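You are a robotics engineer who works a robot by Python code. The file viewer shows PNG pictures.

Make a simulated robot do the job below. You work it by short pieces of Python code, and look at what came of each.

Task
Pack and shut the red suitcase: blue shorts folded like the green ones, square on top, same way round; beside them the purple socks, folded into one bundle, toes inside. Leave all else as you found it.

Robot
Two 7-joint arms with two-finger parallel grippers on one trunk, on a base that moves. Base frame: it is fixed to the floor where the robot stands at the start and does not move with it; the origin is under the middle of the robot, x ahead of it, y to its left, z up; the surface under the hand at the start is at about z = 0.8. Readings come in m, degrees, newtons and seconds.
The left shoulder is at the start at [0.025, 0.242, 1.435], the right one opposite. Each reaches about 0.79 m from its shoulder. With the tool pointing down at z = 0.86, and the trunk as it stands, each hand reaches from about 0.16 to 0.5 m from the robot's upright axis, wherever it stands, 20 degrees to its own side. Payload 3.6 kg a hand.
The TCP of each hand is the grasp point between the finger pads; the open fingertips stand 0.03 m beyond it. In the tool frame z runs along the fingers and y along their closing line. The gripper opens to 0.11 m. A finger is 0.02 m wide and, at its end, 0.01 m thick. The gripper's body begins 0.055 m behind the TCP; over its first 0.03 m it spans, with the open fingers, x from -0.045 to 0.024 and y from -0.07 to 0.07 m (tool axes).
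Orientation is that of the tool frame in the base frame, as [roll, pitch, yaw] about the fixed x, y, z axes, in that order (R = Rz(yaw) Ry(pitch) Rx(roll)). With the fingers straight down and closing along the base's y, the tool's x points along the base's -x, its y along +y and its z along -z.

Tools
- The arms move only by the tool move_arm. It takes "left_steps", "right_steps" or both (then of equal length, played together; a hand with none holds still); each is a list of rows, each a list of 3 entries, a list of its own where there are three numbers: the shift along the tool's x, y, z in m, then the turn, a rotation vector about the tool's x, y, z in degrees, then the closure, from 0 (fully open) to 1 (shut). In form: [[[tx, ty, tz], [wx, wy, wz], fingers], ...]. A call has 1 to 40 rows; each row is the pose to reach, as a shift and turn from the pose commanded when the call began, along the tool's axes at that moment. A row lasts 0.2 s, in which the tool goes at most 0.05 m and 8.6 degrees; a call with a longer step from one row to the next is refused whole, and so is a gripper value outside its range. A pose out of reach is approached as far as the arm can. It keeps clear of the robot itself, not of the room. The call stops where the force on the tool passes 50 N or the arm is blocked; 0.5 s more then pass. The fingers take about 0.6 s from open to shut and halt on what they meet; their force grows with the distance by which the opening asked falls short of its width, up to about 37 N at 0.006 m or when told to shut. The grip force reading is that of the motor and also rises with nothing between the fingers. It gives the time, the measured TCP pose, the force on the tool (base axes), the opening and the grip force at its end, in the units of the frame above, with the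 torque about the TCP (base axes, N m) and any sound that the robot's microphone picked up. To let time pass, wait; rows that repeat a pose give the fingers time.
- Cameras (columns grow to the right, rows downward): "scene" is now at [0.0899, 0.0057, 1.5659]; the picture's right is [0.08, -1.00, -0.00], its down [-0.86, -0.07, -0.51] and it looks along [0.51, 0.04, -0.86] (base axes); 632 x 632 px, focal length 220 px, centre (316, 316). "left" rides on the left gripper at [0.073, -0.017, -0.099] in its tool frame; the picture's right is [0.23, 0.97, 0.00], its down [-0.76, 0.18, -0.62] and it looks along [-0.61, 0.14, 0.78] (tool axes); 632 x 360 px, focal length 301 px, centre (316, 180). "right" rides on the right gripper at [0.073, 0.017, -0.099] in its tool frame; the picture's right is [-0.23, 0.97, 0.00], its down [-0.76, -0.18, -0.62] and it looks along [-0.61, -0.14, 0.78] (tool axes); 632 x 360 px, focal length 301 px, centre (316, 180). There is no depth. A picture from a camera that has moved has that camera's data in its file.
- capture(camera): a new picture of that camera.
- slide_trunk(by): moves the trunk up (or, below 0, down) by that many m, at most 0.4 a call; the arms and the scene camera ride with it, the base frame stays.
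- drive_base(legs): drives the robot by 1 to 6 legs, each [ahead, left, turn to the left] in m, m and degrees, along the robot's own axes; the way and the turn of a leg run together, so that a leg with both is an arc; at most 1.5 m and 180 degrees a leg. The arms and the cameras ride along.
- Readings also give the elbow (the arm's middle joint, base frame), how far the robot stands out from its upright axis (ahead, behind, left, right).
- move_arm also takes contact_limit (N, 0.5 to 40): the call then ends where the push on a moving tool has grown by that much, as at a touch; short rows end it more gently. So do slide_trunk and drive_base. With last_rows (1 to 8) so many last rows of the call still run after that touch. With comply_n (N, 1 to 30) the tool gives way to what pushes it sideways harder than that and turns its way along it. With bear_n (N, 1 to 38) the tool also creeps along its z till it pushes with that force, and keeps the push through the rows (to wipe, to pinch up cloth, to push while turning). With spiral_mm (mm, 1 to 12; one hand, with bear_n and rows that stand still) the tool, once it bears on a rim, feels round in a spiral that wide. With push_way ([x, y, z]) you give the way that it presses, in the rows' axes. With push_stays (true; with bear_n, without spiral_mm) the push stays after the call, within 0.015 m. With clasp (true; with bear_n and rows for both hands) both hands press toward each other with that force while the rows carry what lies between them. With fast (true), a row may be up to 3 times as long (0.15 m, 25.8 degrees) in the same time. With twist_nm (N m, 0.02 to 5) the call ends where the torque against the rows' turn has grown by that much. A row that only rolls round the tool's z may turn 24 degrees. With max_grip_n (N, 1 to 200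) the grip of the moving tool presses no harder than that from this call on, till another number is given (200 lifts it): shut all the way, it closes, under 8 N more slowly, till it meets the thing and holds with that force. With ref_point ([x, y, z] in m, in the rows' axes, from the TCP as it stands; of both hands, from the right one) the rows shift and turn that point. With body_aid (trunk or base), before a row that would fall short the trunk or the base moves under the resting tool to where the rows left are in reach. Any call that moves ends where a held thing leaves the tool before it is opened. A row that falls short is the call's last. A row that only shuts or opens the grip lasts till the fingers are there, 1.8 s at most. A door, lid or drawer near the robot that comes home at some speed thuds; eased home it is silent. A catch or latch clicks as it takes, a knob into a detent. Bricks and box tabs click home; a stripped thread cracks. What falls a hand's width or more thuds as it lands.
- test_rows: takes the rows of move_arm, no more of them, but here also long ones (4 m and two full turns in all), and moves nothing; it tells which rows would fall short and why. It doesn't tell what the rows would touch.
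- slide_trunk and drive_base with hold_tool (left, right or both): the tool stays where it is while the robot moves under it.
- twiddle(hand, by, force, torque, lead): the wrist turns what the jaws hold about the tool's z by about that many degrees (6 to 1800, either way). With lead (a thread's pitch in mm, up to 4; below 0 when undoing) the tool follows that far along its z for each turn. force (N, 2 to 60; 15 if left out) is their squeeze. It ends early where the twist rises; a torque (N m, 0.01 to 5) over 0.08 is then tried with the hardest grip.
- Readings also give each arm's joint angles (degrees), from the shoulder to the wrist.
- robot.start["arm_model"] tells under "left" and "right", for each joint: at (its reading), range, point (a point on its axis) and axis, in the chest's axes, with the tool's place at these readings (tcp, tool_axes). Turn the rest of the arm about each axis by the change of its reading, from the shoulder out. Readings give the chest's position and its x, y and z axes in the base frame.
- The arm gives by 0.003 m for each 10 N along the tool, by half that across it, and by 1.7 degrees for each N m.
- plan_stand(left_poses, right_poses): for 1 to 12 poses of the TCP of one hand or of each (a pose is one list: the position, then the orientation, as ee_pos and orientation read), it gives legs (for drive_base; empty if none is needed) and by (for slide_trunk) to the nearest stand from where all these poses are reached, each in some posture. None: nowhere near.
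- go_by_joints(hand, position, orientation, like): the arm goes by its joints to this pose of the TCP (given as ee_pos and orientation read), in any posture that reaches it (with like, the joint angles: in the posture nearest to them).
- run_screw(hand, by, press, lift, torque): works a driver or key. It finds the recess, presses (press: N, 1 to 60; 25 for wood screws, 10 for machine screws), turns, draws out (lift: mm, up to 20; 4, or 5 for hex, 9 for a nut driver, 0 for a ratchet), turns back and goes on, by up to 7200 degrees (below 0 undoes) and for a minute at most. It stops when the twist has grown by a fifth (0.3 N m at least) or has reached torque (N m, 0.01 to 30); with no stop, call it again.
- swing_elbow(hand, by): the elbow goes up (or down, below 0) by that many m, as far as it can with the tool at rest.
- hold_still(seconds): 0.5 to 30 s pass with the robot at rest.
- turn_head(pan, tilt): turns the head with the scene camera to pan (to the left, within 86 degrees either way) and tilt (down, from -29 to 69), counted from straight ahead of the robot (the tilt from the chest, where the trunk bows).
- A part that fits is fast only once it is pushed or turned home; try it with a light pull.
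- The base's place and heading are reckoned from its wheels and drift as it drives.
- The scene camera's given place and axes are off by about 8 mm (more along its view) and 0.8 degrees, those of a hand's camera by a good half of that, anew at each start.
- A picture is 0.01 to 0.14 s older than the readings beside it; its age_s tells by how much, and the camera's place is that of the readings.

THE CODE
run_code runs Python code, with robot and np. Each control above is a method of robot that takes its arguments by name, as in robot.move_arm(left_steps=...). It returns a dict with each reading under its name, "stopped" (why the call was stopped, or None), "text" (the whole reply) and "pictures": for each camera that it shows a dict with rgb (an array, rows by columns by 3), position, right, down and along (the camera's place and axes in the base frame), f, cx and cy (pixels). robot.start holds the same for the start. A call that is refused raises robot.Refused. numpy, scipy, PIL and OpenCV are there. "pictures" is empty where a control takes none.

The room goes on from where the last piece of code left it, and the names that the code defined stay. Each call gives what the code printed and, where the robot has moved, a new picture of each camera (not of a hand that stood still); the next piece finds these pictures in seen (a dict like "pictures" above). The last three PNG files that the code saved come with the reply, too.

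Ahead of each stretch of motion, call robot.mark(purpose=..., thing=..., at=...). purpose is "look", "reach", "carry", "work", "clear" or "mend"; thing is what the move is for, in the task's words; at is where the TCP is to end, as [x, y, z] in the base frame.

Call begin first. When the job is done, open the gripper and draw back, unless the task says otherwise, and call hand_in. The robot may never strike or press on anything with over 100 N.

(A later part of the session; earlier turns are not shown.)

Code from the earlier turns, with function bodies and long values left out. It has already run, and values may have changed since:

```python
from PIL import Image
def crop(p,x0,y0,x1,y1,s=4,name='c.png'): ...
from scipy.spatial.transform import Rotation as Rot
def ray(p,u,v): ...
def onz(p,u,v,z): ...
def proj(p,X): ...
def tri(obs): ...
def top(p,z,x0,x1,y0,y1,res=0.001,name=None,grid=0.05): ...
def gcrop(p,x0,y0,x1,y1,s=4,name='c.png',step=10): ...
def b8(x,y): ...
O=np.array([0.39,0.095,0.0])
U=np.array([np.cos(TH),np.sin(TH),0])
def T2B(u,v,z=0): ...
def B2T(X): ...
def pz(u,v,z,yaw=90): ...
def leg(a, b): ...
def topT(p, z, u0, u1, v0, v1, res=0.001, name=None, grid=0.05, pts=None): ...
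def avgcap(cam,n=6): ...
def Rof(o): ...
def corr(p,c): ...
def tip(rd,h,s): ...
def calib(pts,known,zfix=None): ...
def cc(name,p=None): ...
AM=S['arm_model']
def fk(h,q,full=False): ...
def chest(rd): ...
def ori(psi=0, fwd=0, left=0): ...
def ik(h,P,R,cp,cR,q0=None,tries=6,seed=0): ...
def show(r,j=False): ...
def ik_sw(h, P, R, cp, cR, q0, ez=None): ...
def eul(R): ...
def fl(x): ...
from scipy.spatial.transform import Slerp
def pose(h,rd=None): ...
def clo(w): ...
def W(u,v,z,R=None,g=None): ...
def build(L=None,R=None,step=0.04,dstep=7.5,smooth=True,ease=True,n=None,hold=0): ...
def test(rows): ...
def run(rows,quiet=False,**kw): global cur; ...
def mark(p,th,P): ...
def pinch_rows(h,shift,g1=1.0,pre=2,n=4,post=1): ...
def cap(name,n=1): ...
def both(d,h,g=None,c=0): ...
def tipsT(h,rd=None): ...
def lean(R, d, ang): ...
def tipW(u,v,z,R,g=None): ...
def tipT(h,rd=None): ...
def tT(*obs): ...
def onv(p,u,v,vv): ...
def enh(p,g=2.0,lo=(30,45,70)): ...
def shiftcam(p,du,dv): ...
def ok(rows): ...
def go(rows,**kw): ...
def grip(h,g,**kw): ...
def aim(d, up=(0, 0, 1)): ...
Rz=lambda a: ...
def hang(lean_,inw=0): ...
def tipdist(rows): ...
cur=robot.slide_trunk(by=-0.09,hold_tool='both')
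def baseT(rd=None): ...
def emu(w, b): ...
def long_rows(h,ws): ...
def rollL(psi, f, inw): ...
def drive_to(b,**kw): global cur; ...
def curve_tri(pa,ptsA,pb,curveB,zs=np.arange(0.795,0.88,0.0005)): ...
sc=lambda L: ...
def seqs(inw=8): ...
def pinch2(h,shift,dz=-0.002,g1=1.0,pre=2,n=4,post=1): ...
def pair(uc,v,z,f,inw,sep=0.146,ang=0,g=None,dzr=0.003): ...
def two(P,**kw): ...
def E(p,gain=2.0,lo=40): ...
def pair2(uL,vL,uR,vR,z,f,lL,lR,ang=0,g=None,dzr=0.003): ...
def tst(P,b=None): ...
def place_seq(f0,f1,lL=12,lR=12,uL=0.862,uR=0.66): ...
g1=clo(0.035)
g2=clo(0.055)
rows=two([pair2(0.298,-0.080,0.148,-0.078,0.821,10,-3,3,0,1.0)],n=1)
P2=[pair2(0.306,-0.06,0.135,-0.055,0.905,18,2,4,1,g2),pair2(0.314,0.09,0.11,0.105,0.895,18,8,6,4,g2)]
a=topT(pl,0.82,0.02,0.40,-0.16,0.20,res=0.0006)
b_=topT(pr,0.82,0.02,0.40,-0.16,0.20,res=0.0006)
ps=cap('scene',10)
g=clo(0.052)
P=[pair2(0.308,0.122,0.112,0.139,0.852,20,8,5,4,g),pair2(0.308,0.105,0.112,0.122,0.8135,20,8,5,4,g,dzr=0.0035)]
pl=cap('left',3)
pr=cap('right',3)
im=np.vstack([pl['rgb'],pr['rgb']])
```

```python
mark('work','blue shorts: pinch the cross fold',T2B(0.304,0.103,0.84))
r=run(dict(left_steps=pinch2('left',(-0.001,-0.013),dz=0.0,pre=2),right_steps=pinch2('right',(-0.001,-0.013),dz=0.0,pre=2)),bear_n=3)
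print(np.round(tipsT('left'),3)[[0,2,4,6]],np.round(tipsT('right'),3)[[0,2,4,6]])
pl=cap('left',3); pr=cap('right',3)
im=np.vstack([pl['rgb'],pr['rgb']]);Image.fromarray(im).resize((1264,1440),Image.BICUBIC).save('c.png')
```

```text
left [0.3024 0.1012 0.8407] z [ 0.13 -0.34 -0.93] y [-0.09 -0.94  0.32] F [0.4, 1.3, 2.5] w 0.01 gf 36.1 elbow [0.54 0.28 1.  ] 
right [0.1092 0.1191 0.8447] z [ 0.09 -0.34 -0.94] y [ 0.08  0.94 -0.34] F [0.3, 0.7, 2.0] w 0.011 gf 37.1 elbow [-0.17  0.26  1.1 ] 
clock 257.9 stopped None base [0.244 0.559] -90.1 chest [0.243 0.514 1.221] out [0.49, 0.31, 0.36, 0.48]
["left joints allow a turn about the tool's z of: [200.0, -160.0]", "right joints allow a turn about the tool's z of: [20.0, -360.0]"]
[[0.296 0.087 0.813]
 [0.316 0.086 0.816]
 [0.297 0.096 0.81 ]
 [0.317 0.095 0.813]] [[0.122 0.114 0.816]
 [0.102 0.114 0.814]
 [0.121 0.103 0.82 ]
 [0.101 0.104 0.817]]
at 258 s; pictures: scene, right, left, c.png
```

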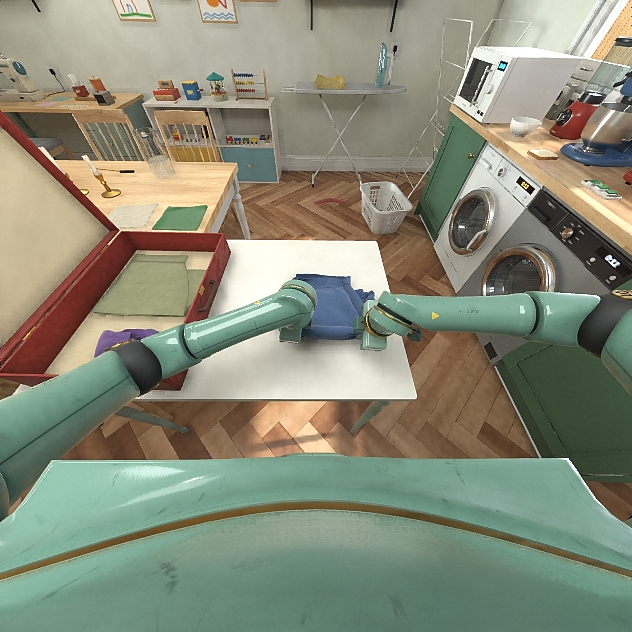

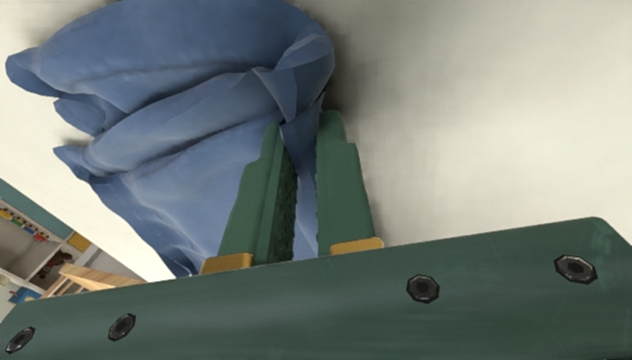

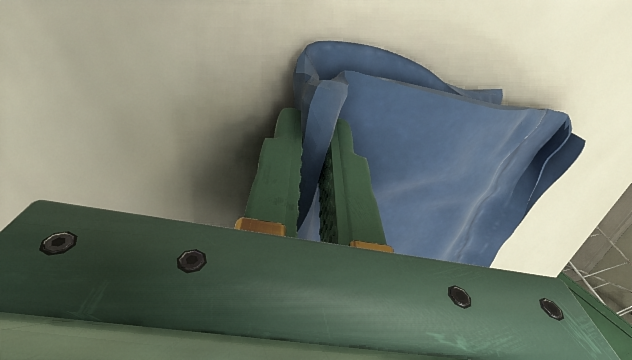

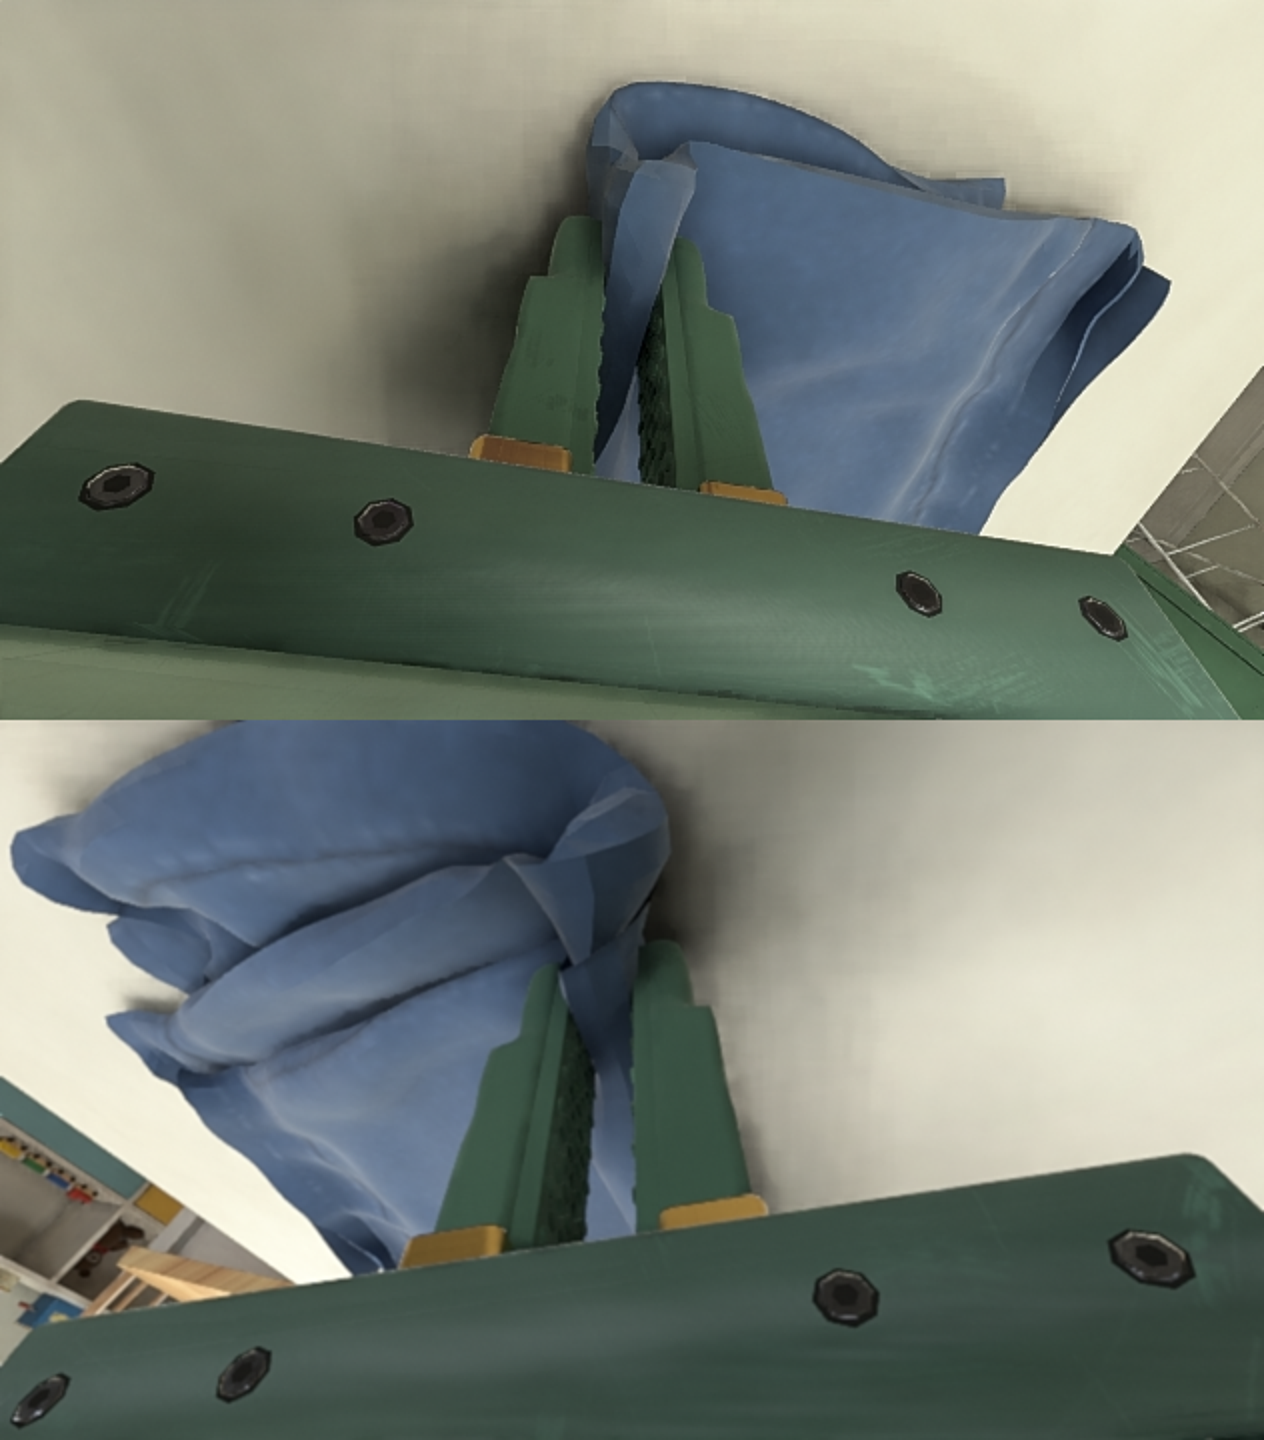

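```python
def onu(p,x,y,uu):
    o,d=ray(p,x,y);t=(uu-(o-O)@U)/(d@U);return B2T(o+t*d).round(3)
for uu in (0.33,0.335,0.34): print(uu,onu(pl,333,79,uu),onu(pl,346,72,uu),onu(pl,310,43,uu),onu(pl,296,66,uu))
ps=cap('scene',8)
a=topT(pl,0.815,0.2,0.40,-0.16,0.20,res=0.0005,grid=0.02)
b_=topT(pr,0.815,0.02,0.22,-0.16,0.20,res=0.0005,grid=0.02)
Image.fromarray(np.hstack([a,b_])).save('a.png')
gcrop(E(ps,1.8,20),270,265,390,355,9,'b.png')
A=E(pl,1.8,10)['rgb'][20:250,230:430];B=E(pr,1.8,10)['rgb'][0:230,200:400]
Image.fromarray(np.hstack([A,B])).resize((1600,920),Image.BICUBIC).save('c.png')
print(B2T(np.array(pl['position'])),B2T(np.array(pr['position'])))
```

```text
0.33 [0.33  0.09  0.824] [0.33  0.077 0.809] [0.33  0.063 0.72 ] [0.33  0.1   0.803]
0.335 [0.335 0.1   0.845] [0.335 0.089 0.833] [0.335 0.078 0.76 ] [0.335 0.108 0.828]
0.34 [0.34  0.111 0.866] [0.34  0.102 0.857] [0.34  0.093 0.799] [0.34  0.117 0.853]
[0.3580407  0.14732727 0.9430532 ] [0.03394099 0.17325292 0.92040595]
at 258 s; pictures: a.png, b.png, c.png
```

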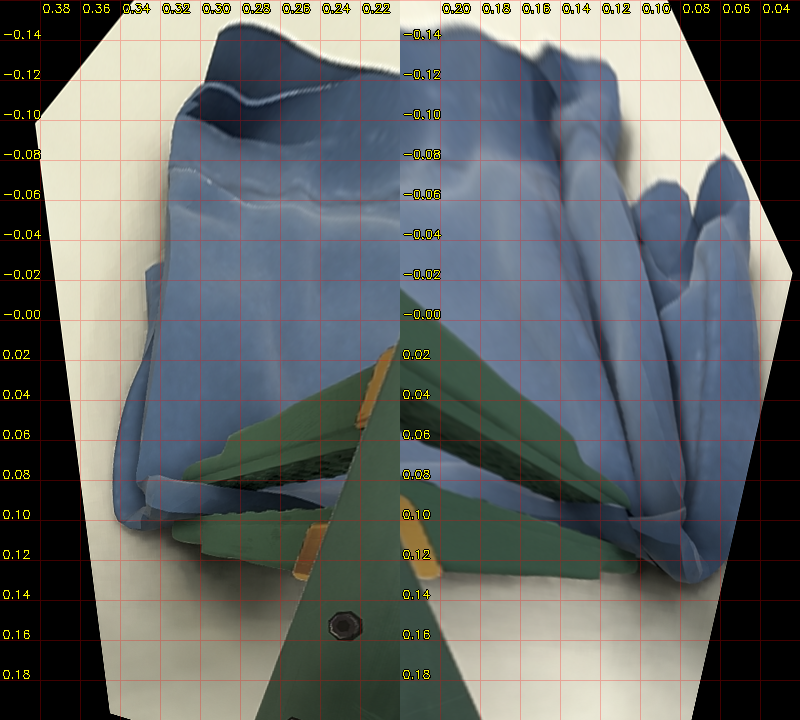

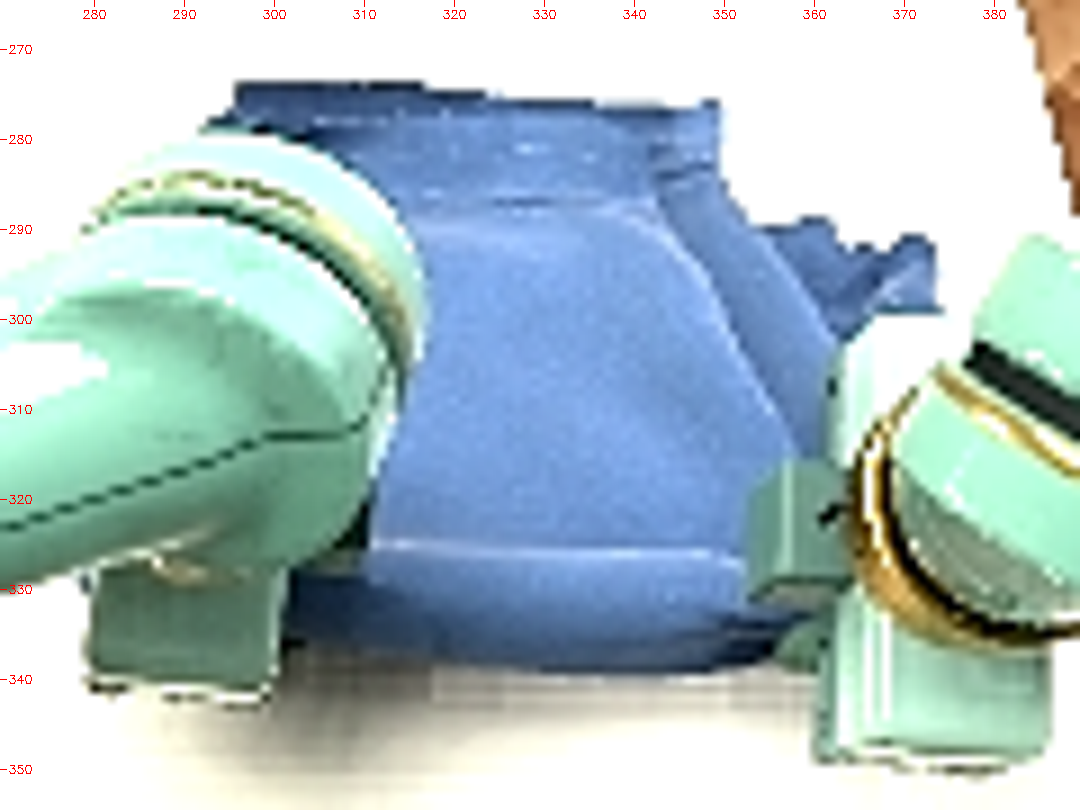

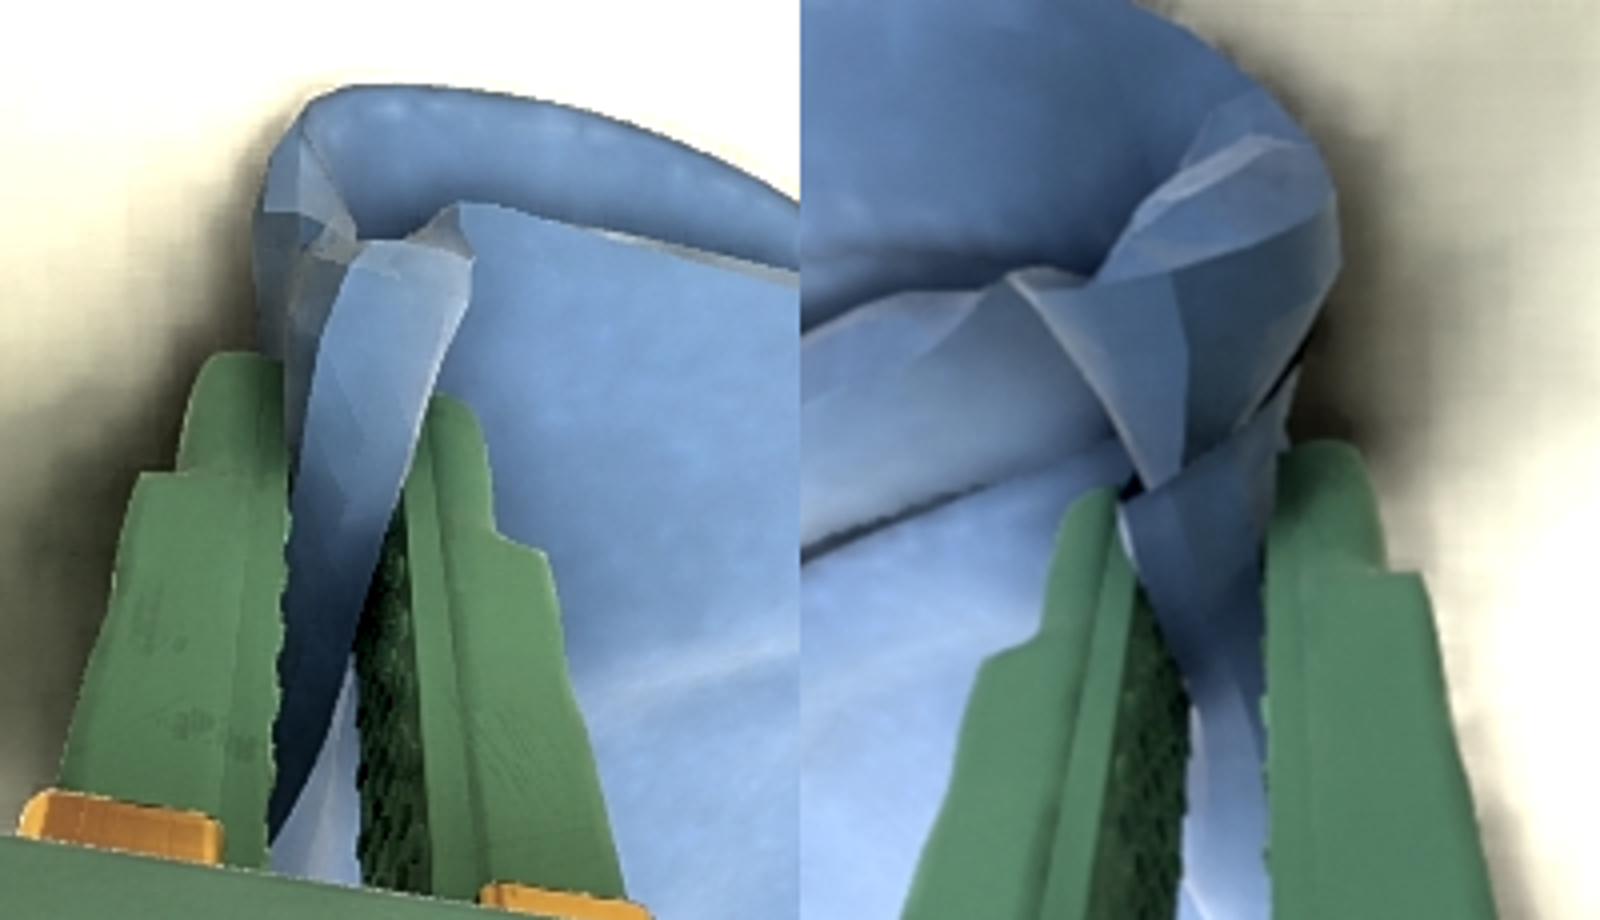

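```python
def pr3(uc,v,z,f,lL=8,lR=5,sep=0.197,ang=0,g=None,dz=0.0035):
    a=np.radians(ang);du=sep/2*np.cos(a);dv=sep/2*np.sin(a)
    return pair2(uc+du,v-dv,uc-du,v+dv,z,f,lL,lR,ang,g,dzr=dz)
P=[pr3(0.209,0.085,0.87,19,8,5,0.196,5),pr3(0.215,0.035,0.98,14,8,5,0.197,3),pr3(0.25,0.0,1.08,10,8,6,0.198,1),pr3(0.33,0.0,1.155,10,9,8,0.198,0)]
rows=two(P,step=0.028)
mark('carry','blue shorts: to the suitcase',P[-1][0][0])
r=go(rows)
ps=cap('scene',8);pl=cap('left',3); pr=cap('right',3)
gcrop(E(ps,1.8,20),200,170,380,330,6,'b.png')
im=np.vstack([pl['rgb'],pr['rgb']]);Image.fromarray(im).resize((1264,1440),Image.BICUBIC).save('c.png')
```

```text
left [0.4248 0.0058 1.1824] z [ 0.15 -0.18 -0.97] y [-0.02 -0.98  0.17] F [-1.2, 0.8, -1.4] w 0.0098 gf 34.3 elbow [0.61 0.21 1.27] 
right [0.2263 0.004  1.1868] z [ 0.14 -0.17 -0.97] y [ 0.02  0.98 -0.17] F [0.8, -0.5, -0.8] w 0.011 gf 36.9 elbow [-0.03  0.2   1.3 ] 
clock 261.7 stopped None base [0.244 0.559] -90.1 chest [0.243 0.513 1.221] out [0.6, 0.31, 0.44, 0.34]
["left joints allow a turn about the tool's z of: [200.0, -200.0]", "right joints allow a turn about the tool's z of: [60.0, -290.0]"]
at 263 s; pictures: scene, right, left, b.png, c.png
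```

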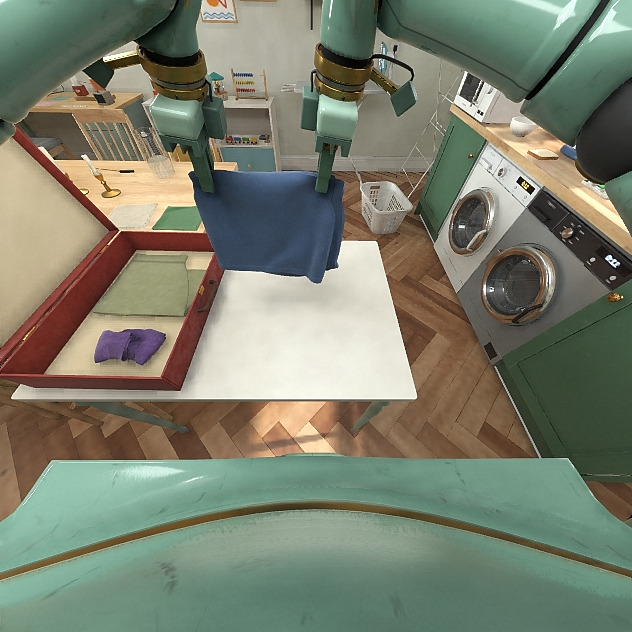

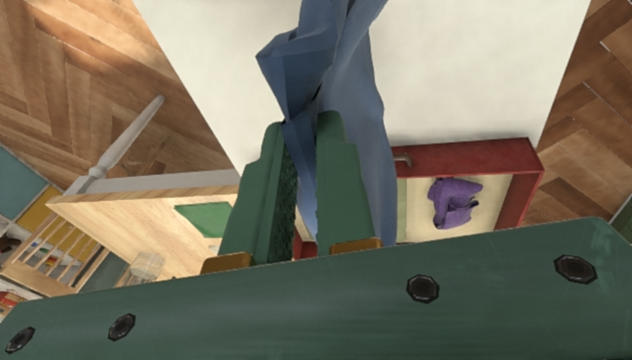

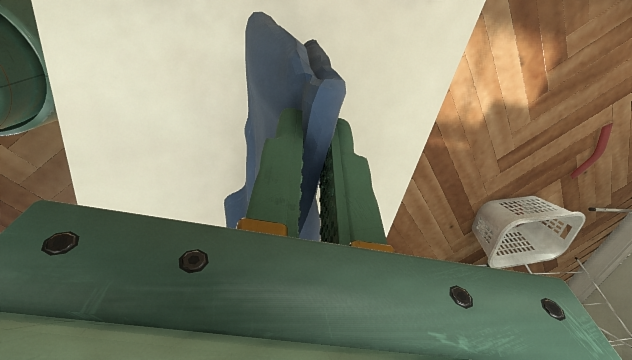

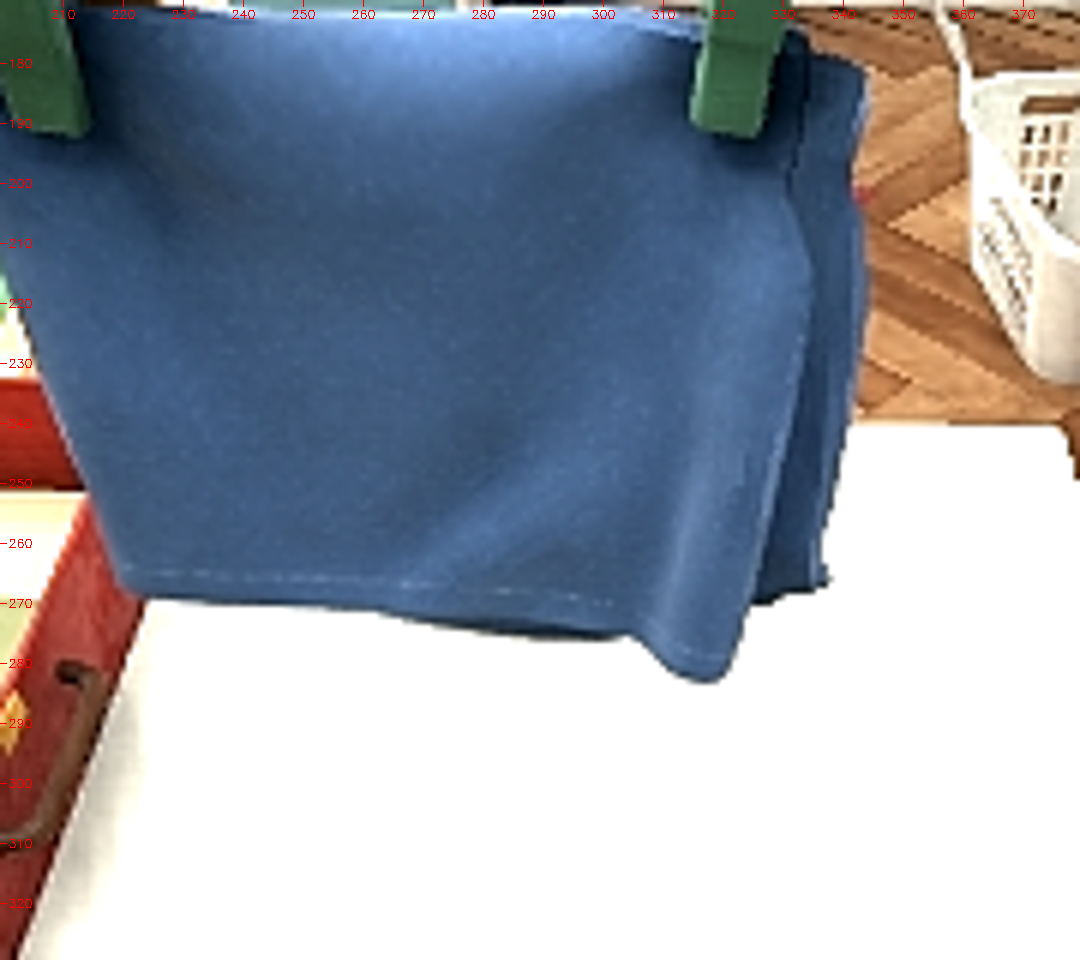

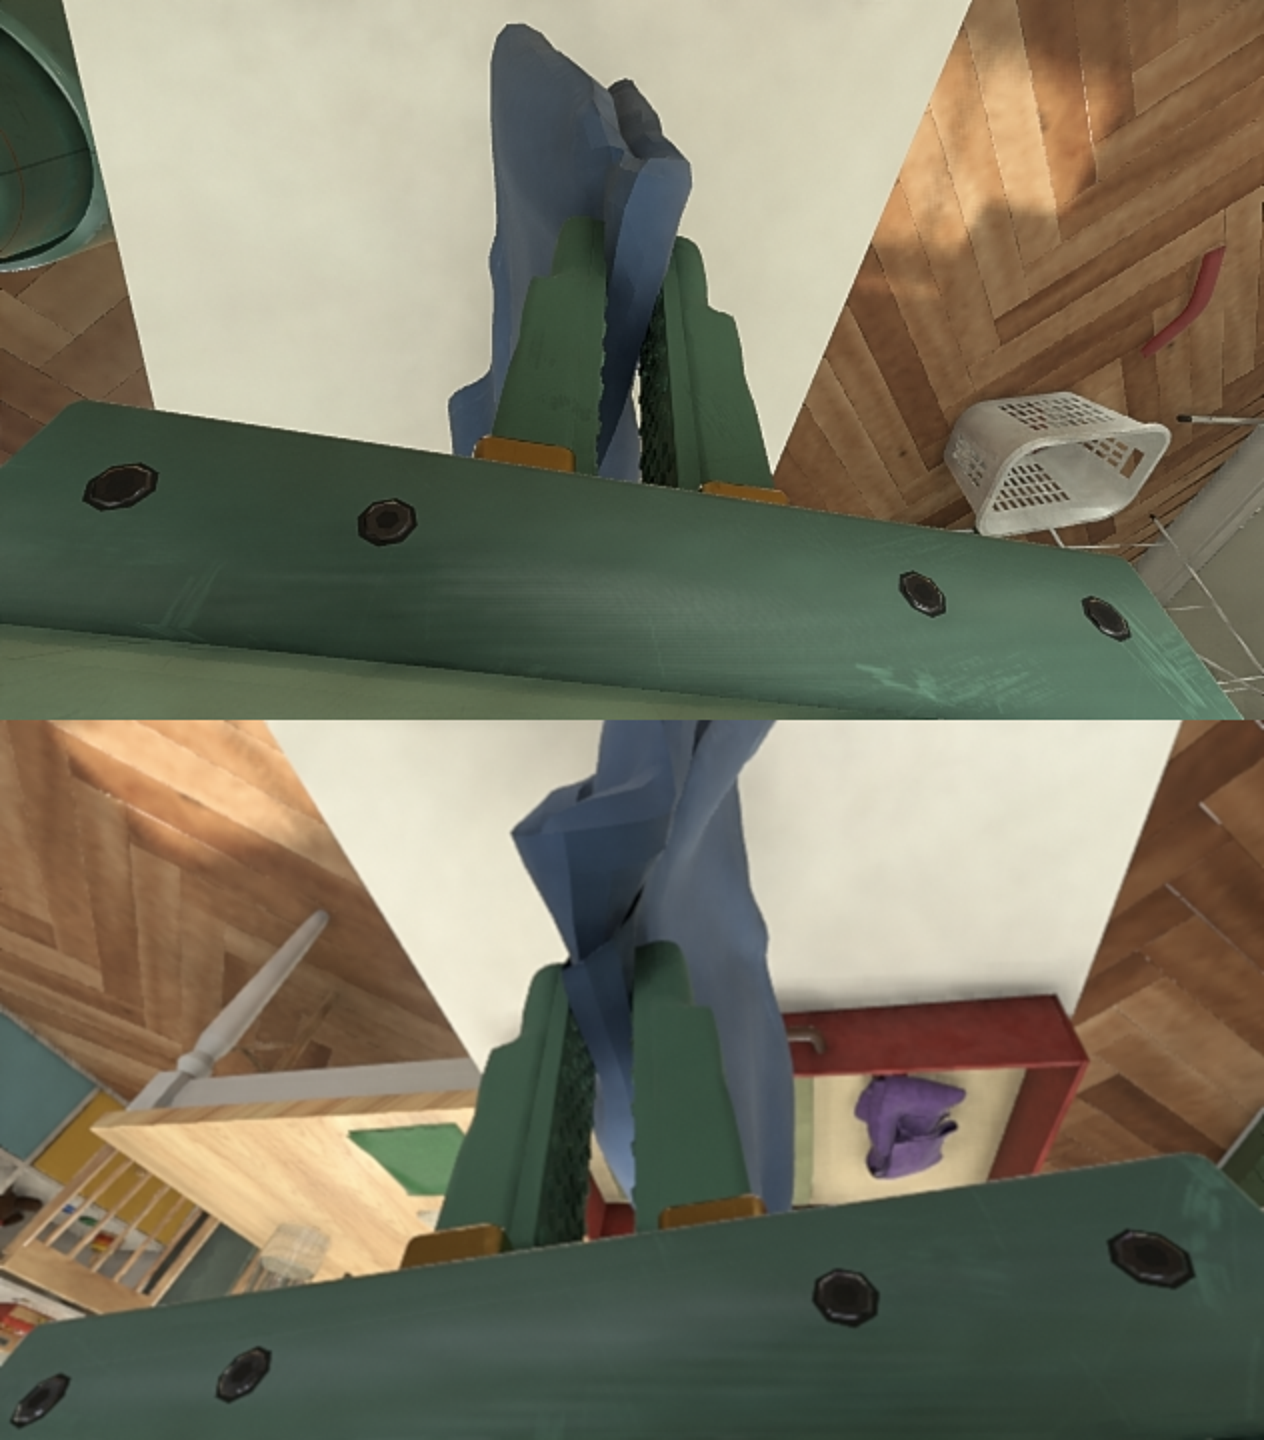

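```python
print(tipT('left'),tipT('right'))
for nm,x,y in (('hemL',222,268.5),('hemM',260,271),('hemR',302,274.5),('sliver',295,276),('pleat',317,283),('inner',337,267),('topM',260,170),('topL',189,175),('topR',343,181)):
    print(nm,[onv(ps,x,y,vv) for vv in (0.04,0.02,0.0,-0.02)])
topT(E(ps,1.6,20),0.822,0.54,0.96,-0.28,0.26,res=0.0006,name='a.png')
gcrop(E(ps,2.5,0),180,150,360,295,7,'b.png')
```

```text
[4.29392447e-01 5.66468066e-04 1.15322963e+00] [ 0.23051552 -0.00122364  1.15755956]
hemL [array([0.448, 0.04 , 1.001]), array([0.459, 0.02 , 0.982]), array([ 0.47 , -0.   ,  0.963]), array([ 0.481, -0.02 ,  0.944])]
hemM [array([0.364, 0.04 , 0.994]), array([0.37 , 0.02 , 0.974]), array([0.377, 0.   , 0.955]), array([ 0.383, -0.02 ,  0.935])]
hemR [array([0.267, 0.04 , 0.983]), array([0.269, 0.02 , 0.963]), array([0.27 , 0.   , 0.943]), array([ 0.271, -0.02 ,  0.923])]
sliver [array([0.284, 0.04 , 0.978]), array([0.286, 0.02 , 0.957]), array([0.289, 0.   , 0.937]), array([ 0.291, -0.02 ,  0.917])]
pleat [array([0.232, 0.04 , 0.954]), array([0.231, 0.02 , 0.932]), array([0.23 , 0.   , 0.911]), array([ 0.23 , -0.02 ,  0.889])]
inner [array([0.187, 0.04 , 1.007]), array([0.184, 0.02 , 0.988]), array([0.181, 0.   , 0.969]), array([ 0.178, -0.02 ,  0.951])]
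topM [array([0.323, 0.04 , 1.203]), array([0.327, 0.02 , 1.195]), array([0.331, 0.   , 1.187]), array([ 0.335, -0.02 ,  1.179])]
topL [array([0.433, 0.04 , 1.195]), array([0.444, 0.02 , 1.187]), array([ 0.454, -0.   ,  1.178]), array([ 0.464, -0.02 ,  1.17 ])]
topR [array([0.194, 0.04 , 1.189]), array([0.192, 0.02 , 1.18 ]), array([0.189, 0.   , 1.171]), array([ 0.186, -0.02 ,  1.162])]
at 263 s; pictures: a.png, b.png
```

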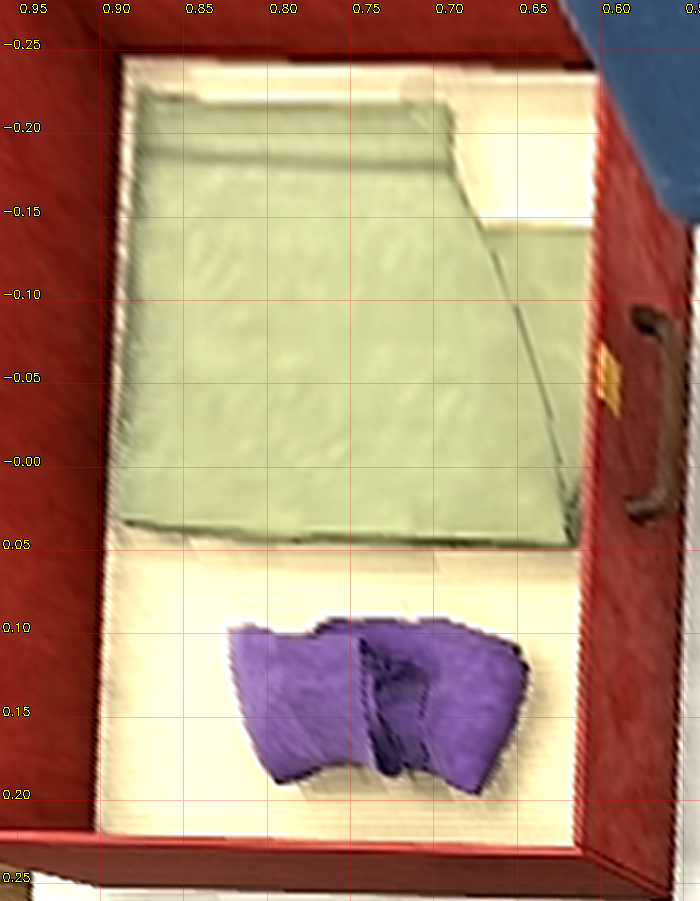

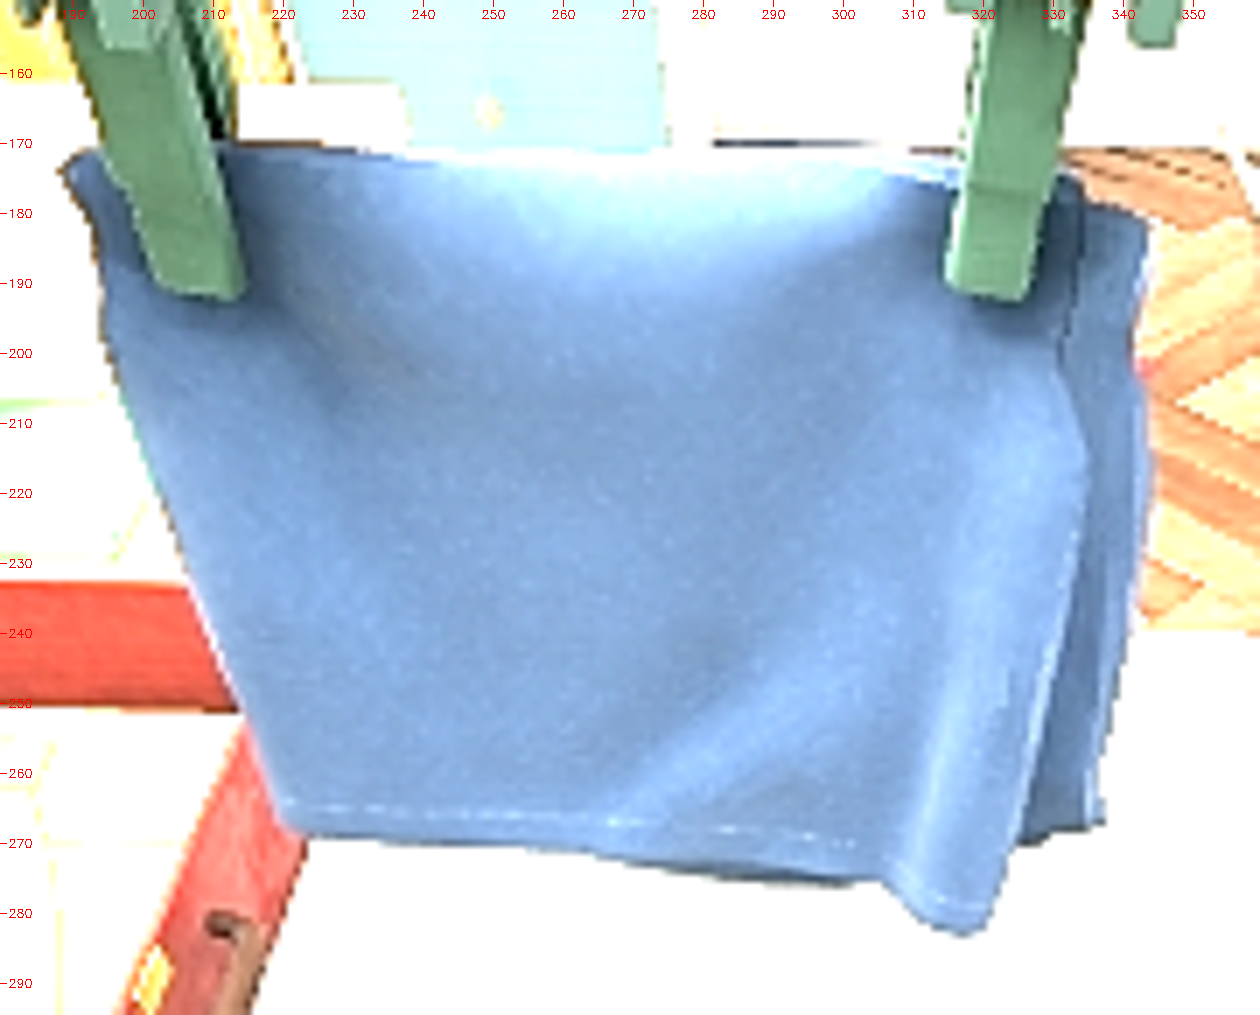

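```python
am=robot.start['arm_model']['left'];print(am)
print({k:cur[k] for k in cur if 'chest' in k or 'joint' in k or 'elbow' in k})
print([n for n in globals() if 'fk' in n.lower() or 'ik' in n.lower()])
```

```text
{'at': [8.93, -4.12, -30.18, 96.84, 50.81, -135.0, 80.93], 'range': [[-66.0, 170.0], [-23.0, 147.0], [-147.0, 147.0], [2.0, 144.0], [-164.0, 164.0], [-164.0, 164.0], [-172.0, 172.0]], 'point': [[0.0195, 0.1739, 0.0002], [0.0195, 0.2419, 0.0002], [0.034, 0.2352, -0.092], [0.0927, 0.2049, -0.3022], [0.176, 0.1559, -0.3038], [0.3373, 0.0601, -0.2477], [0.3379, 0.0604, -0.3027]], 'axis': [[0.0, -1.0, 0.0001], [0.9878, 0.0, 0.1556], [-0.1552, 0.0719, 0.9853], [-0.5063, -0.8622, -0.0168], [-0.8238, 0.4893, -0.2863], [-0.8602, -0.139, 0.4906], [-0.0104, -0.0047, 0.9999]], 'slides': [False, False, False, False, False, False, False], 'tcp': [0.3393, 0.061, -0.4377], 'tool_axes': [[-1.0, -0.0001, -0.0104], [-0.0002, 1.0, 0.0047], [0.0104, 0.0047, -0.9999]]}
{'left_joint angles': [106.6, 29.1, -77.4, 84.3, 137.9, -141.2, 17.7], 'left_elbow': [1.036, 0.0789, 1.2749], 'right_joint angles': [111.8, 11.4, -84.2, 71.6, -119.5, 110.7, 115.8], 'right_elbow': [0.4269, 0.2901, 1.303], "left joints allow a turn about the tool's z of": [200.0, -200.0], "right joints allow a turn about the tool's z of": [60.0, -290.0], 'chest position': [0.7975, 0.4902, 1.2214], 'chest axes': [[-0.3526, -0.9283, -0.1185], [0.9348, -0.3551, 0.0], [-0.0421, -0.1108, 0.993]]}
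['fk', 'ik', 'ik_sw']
at 263 s; pictures: none, as the robot has not moved
```

```python
cp0=np.array(cur['chest position']);cR0=np.array(cur['chest axes']).T
def chest_at(b,dz=0):
    b0=baseT();Rr=Rz(b[2]-b0[2]);return T2B(b[0],b[1],0)+Rr@(cp0-T2B(b0[0],b0[1],0))+np.array([0,0,dz]),Rr@cR0
def jac(h,q):
    m=AM[h];R=np.eye(3);t=np.zeros(3);ax=[];pt=[]
    for i in range(7):
        a=np.array(m['axis'][i]);a=a/np.linalg.norm(a);p=np.array(m['point'][i]);ax.append(R@a);pt.append(R@p+t)
        Ri=Rot.from_rotvec(a*np.radians(q[i]-m['at'][i])).as_matrix();t=R@(p-Ri@p)+t;R=R@Ri
    tcp=R@np.array(m['tcp'])+t;Rt=R@np.array(m['tool_axes']).T
    J=np.array([np.r_[np.cross(ax[i],tcp-pt[i]),ax[i]] for i in range(7)]).T
    return J,tcp,Rt,pt
def track(h,q,ws,cp,cR,k=0.0,qref=None,ds=0.01):
    q=np.array(q,float);out=[];rg=np.array(AM[h]['range'])
    qref=rg.mean(1) if qref is None else np.array(qref)
    for P,R,_ in ws:
        Pl=cR.T@(P-cp);Rl=cR.T@R
        _,p0,R0_,_=jac(h,q);n=int(max(np.linalg.norm(Pl-p0)/ds,np.degrees(Rot.from_matrix(Rl@R0_.T).magnitude())/2))+1
        S=Slerp([0,1],Rot.from_matrix([R0_,Rl]));seg=[]
        for s in np.linspace(0,1,n+1)[1:]:
            for it in range(3):
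                J,p,Rt,pt=jac(h,q);e=np.r_[p0+(Pl-p0)*s-p,Rot.from_matrix(S(s).as_matrix()@Rt.T).as_rotvec()]
                Jp=J.T@np.linalg.inv(J@J.T+1e-5*np.eye(6));dq=np.degrees(Jp@e)
                if it==0: dq+=(np.eye(7)-Jp@J)@(qref-q)*k
                q=q+dq
            J,p,Rt,pt=jac(h,q);seg.append((q.copy(),[B2T(cp+cR@x) for x in pt],np.linalg.norm(p-(p0+(Pl-p0)*s))))
        out.append(seg)
    return out
T_=lambda u,v,z,ps_,f,l:tipW(u,v,z,ori(ps_,f,l))
hist=[T_(0.272,0.224,0.858,-90,6,-5),T_(0.261,0.217,0.8065,-93,7,-2),T_(0.259,0.193,0.803,-93,7,-2),T_(0.278,0.222,0.93,-92,5,-2),T_(0.288,0.235,1.045,-90,3,-3),T_(0.295,0.05,0.985,-90,4,-3),T_(0.296,-0.076,0.828,-90,8,-3),T_(0.302,-0.122,0.865,-90,20,-2),T_(0.314,0.09,0.895,-94,18,8),T_(0.308,0.105,0.8135,-94,20,8),T_(0.313,0.03,0.98,-93,14,8),T_(0.429,0,1.155,-90,10,9)]
obs={0:(0.56,0.3,0.99),1:(0.54,0.32,0.97),4:(0.57,0.19,1.17),6:(0.43,0.21,1.09),8:(0.54,0.26,1.02),9:(0.55,0.29,0.99),11:(0.61,0.21,1.27)}
q0=[46.2,14.7,-65.0,126.2,98.3,-132.4,37.5]
for k,qr in ((0,None),(0.02,None),(0.02,AM['left']['at']),(0.1,None)):
    o=track('left',q0,hist,cp0,cR0,k,qr)
    print(k,[ (o[i][-1][1][3]-np.array(obs[i])).round(2).tolist() for i in obs],o[-1][-1][0].round(0))
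```

```text
0 [[0.0, -0.0, -0.0], [0.0, -0.0, -0.0], [-0.0, 0.0, 0.0], [-0.0, 0.0, -0.0], [-0.04, 0.04, -0.05], [-0.03, 0.03, -0.03], [-0.01, -0.01, -0.03]] [  98.   26.  -64.   84.  148. -164.   35.]
0.02 [[0.01, -0.02, 0.02], [0.01, -0.04, 0.03], [0.01, 0.01, 0.07], [0.01, -0.01, 0.02], [0.02, -0.02, 0.03], [0.0, -0.02, 0.02], [0.0, 0.0, 0.02]] [ 110.   29.  -83.   84.  137. -136.   14.]
0.02 [[-0.0, 0.01, -0.01], [-0.01, 0.02, -0.02], [-0.01, 0.01, -0.01], [-0.01, 0.01, -0.01], [-0.1, 0.08, -0.07], [-0.04, 0.05, -0.04], [-0.31, 0.03, -0.08]] [  84.  -39.   38.   83.   33. -197.  -17.]
0.1 [[0.02, -0.07, 0.08], [0.02, -0.08, 0.08], [0.01, 0.02, 0.13], [0.0, 0.0, -0.0], [-0.18, 0.13, -0.07], [-0.15, 0.14, -0.06], [-0.32, 0.04, -0.07]] [  86.  -41.   43.   83.  -12. -154.  -59.]
at 263 s; pictures: none, as the robot has not moved
```

```python
def track2(h,q,ws,cp,cR,kl=0.3,mg=35,k=0.0,ds=0.01):
    q=np.array(q,float);out=[];rg=np.array(AM[h]['range'])
    for P,R,_ in ws:
        Pl=cR.T@(P-cp);Rl=cR.T@R
        _,p0,R0_,_=jac(h,q);n=int(max(np.linalg.norm(Pl-p0)/ds,np.degrees(Rot.from_matrix(Rl@R0_.T).magnitude())/2))+1
        S=Slerp([0,1],Rot.from_matrix([R0_,Rl]));seg=[]
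        for s in np.linspace(0,1,n+1)[1:]:
            for it in range(3):
                J,p,Rt,pt=jac(h,q);e=np.r_[p0+(Pl-p0)*s-p,Rot.from_matrix(S(s).as_matrix()@Rt.T).as_rotvec()]
                Jp=J.T@np.linalg.inv(J@J.T+1e-5*np.eye(6));dq=np.degrees(Jp@e)
                if it==0:
                    pu=np.clip(rg[:,0]+mg-q,0,None)-np.clip(q-rg[:,1]+mg,0,None)
                    dq+=(np.eye(7)-Jp@J)@(pu*kl+(rg.mean(1)-q)*k)
                q=q+dq
            J,p,Rt,pt=jac(h,q);seg.append((q.copy(),[B2T(cp+cR@x) for x in pt]+[B2T(cp+cR@p)],np.linalg.norm(p-(p0+(Pl-p0)*s))))
        out.append(seg)
    return out
best=[]
for kl in (0.1,0.3,1.0):
  for mg in (20,25,30):
    for k in (0,0.003):
        o=track2('left',q0,hist,cp0,cR0,kl,mg,k)
        e=np.array([o[i][-1][1][3]-np.array(obs[i]) for i in obs])
        best.append((round(np.sqrt((e**2).mean()),4),kl,mg,k,o[-1][-1][0].round(0).tolist()))
for b_ in sorted(best)[:4]: print(b_)
_,KL,MG,KK,_=sorted(best)[0]
def lid_d(X):
    # distance of points to the lid's inner face (rim plane)
    a=np.radians(7);e=np.array([np.sin(a),0,np.cos(a)]);n=np.array([-np.cos(a),0,np.sin(a)])
    D=X-np.array([0.922,0,0.887]);s=D@e;d=D@n
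    ds=np.maximum(0,np.maximum(-s,s-0.365));dv=np.maximum(0,np.maximum(X[:,1]-0.255,-0.26-X[:,1]));dn=np.maximum(0,np.maximum(d,-0.035-d))
    return np.sqrt(ds**2+dv**2+dn**2)
def clear(seg):
    m=9
    for q,pt,err in seg:
        t=np.linspace(0,1,12)[:,None]
        X=np.vstack([pt[1]*(1-t)+pt[3]*t,pt[3]*(1-t)+pt[5]*t,pt[5]*(1-t)+pt[7]*t]);m=min(m,lid_d(X).min())
    return m
qL=cur['left_joint angles'];qR=cur['right_joint angles']
def lay(f0,f1,l0,l1,uc=0.7585,zs=0.825):
    S=[(-0.215,1.15),(-0.215,zs+0.22),(-0.15,zs+0.18),(-0.10,zs+0.14),(-0.058,zs+0.10),(-0.022,zs+0.05),(0.0,zs+0.02)]
    n=len(S);fr=[0,0,0.25,0.45,0.65,0.85,1]
    return [pr3(uc,v,z,f0+(f1-f0)*a,l0+(l1-l0)*a,l0+(l1-l0)*a,0.198,0) for (v,z),a in zip(S,fr)]
for b in [(0.56,0.49,5),(0.50,0.49,8),(0.46,0.49,10),(0.44,0.49,14),(0.40,0.49,16)]:
  for prm in [(30,22,12,12),(35,25,22,18)]:
    P=lay(*prm);cp,cR=chest_at(b)
    o=track2('left',qL,[p[0] for p in P],cp,cR,KL,MG,KK)
    print(b,prm,[round(clear(s),3) for s in o[1:]],o[3][-1][1][3].round(2),o[-1][-1][1][3].round(2),tst(P,b)[:110])
```

```text
(np.float64(0.003), 0.3, 25, 0, [106.0, 28.0, -76.0, 84.0, 139.0, -144.0, 19.0])
(np.float64(0.0052), 0.1, 30, 0, [105.0, 28.0, -75.0, 84.0, 139.0, -145.0, 20.0])
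(np.float64(0.0055), 1.0, 20, 0, [105.0, 28.0, -74.0, 84.0, 139.0, -146.0, 21.0])
(np.float64(0.0068), 0.1, 25, 0, [103.0, 28.0, -72.0, 84.0, 140.0, -149.0, 23.0])
(0.56, 0.49, 5) (30, 22, 12, 12) [np.float64(0.037), np.float64(0.0), np.float64(0.0), np.float64(0.0), np.float64(0.0), np.float64(0.0)] [1.   0.22 1.12] [1.03 0.28 1.07] every row is in reach
(0.56, 0.49, 5) (35, 25, 22, 18) [np.float64(0.036), np.float64(0.0), np.float64(0.0), np.float64(0.0), np.float64(0.0), np.float64(0.0)] [0.99 0.21 1.12] [1.02 0.27 1.08] every row is in reach
(0.5, 0.49, 8) (30, 22, 12, 12) [np.float64(0.085), np.float64(0.025), np.float64(0.0), np.float64(0.0), np.float64(0.0), np.float64(0.004)] [0.96 0.25 1.12] [0.99 0.31 1.08] right hand would fall short: row 1, 2 (row 1: the arm is stretched; short by 0.024 m and 3.0 degrees; another 
(0.5, 0.49, 8) (35, 25, 22, 18) [np.float64(0.078), np.float64(0.025), np.float64(0.0), np.float64(0.0), np.float64(0.0), np.float64(0.0)] [0.95 0.24 1.12] [0.98 0.3  1.08] every row is in reach
(0.46, 0.49, 10) (30, 22, 12, 12) [np.float64(0.092), np.float64(0.058), np.float64(0.026), np.float64(0.021), np.float64(0.023), np.float64(0.027)] [0.93 0.26 1.12] [0.96 0.33 1.08] right hand would fall short: row 1, 2 (row 1: the arm is stretched; short by 0.046 m and 6.0 degrees; another 
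(0.46, 0.49, 10) (35, 25, 22, 18) [np.float64(0.096), np.float64(0.055), np.float64(0.026), np.float64(0.024), np.float64(0.025), np.float64(0.03)] [0.93 0.26 1.12] [0.95 0.33 1.08] every row is in reach
(0.44, 0.49, 14) (30, 22, 12, 12) [np.float64(0.092), np.float64(0.087), np.float64(0.056), np.float64(0.048), np.float64(0.048), np.float64(0.05)] [0.9  0.27 1.12] [0.93 0.35 1.07] left hand would fall short: row 1, 2 (row 1: the arm is stretched; short by 0.015 m and 2.0 degrees; another p
(0.44, 0.49, 14) (35, 25, 22, 18) [np.float64(0.096), np.float64(0.081), np.float64(0.052), np.float64(0.047), np.float64(0.048), np.float64(0.051)] [0.9  0.27 1.12] [0.93 0.34 1.08] every row is in reach
(0.4, 0.49, 16) (30, 22, 12, 12) [np.float64(0.087), np.float64(0.087), np.float64(0.083), np.float64(0.078), np.float64(0.072), np.float64(0.071)] [0.84 0.28 1.09] [0.87 0.37 1.04] left hand would fall short: row 1, 2 (row 1: the arm is stretched; short by 0.041 m and 4.0 degrees; another p
(0.4, 0.49, 16) (35, 25, 22, 18) [np.float64(0.096), np.float64(0.091), np.float64(0.086), np.float64(0.081), np.float64(0.075), np.float64(0.074)] [0.87 0.29 1.13] [0.9  0.36 1.09] left hand would fall short: row 1 (row 1: the arm is stretched; short by 0.004 m and 0.0 degrees; another post
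at 263 s; pictures: scene
```

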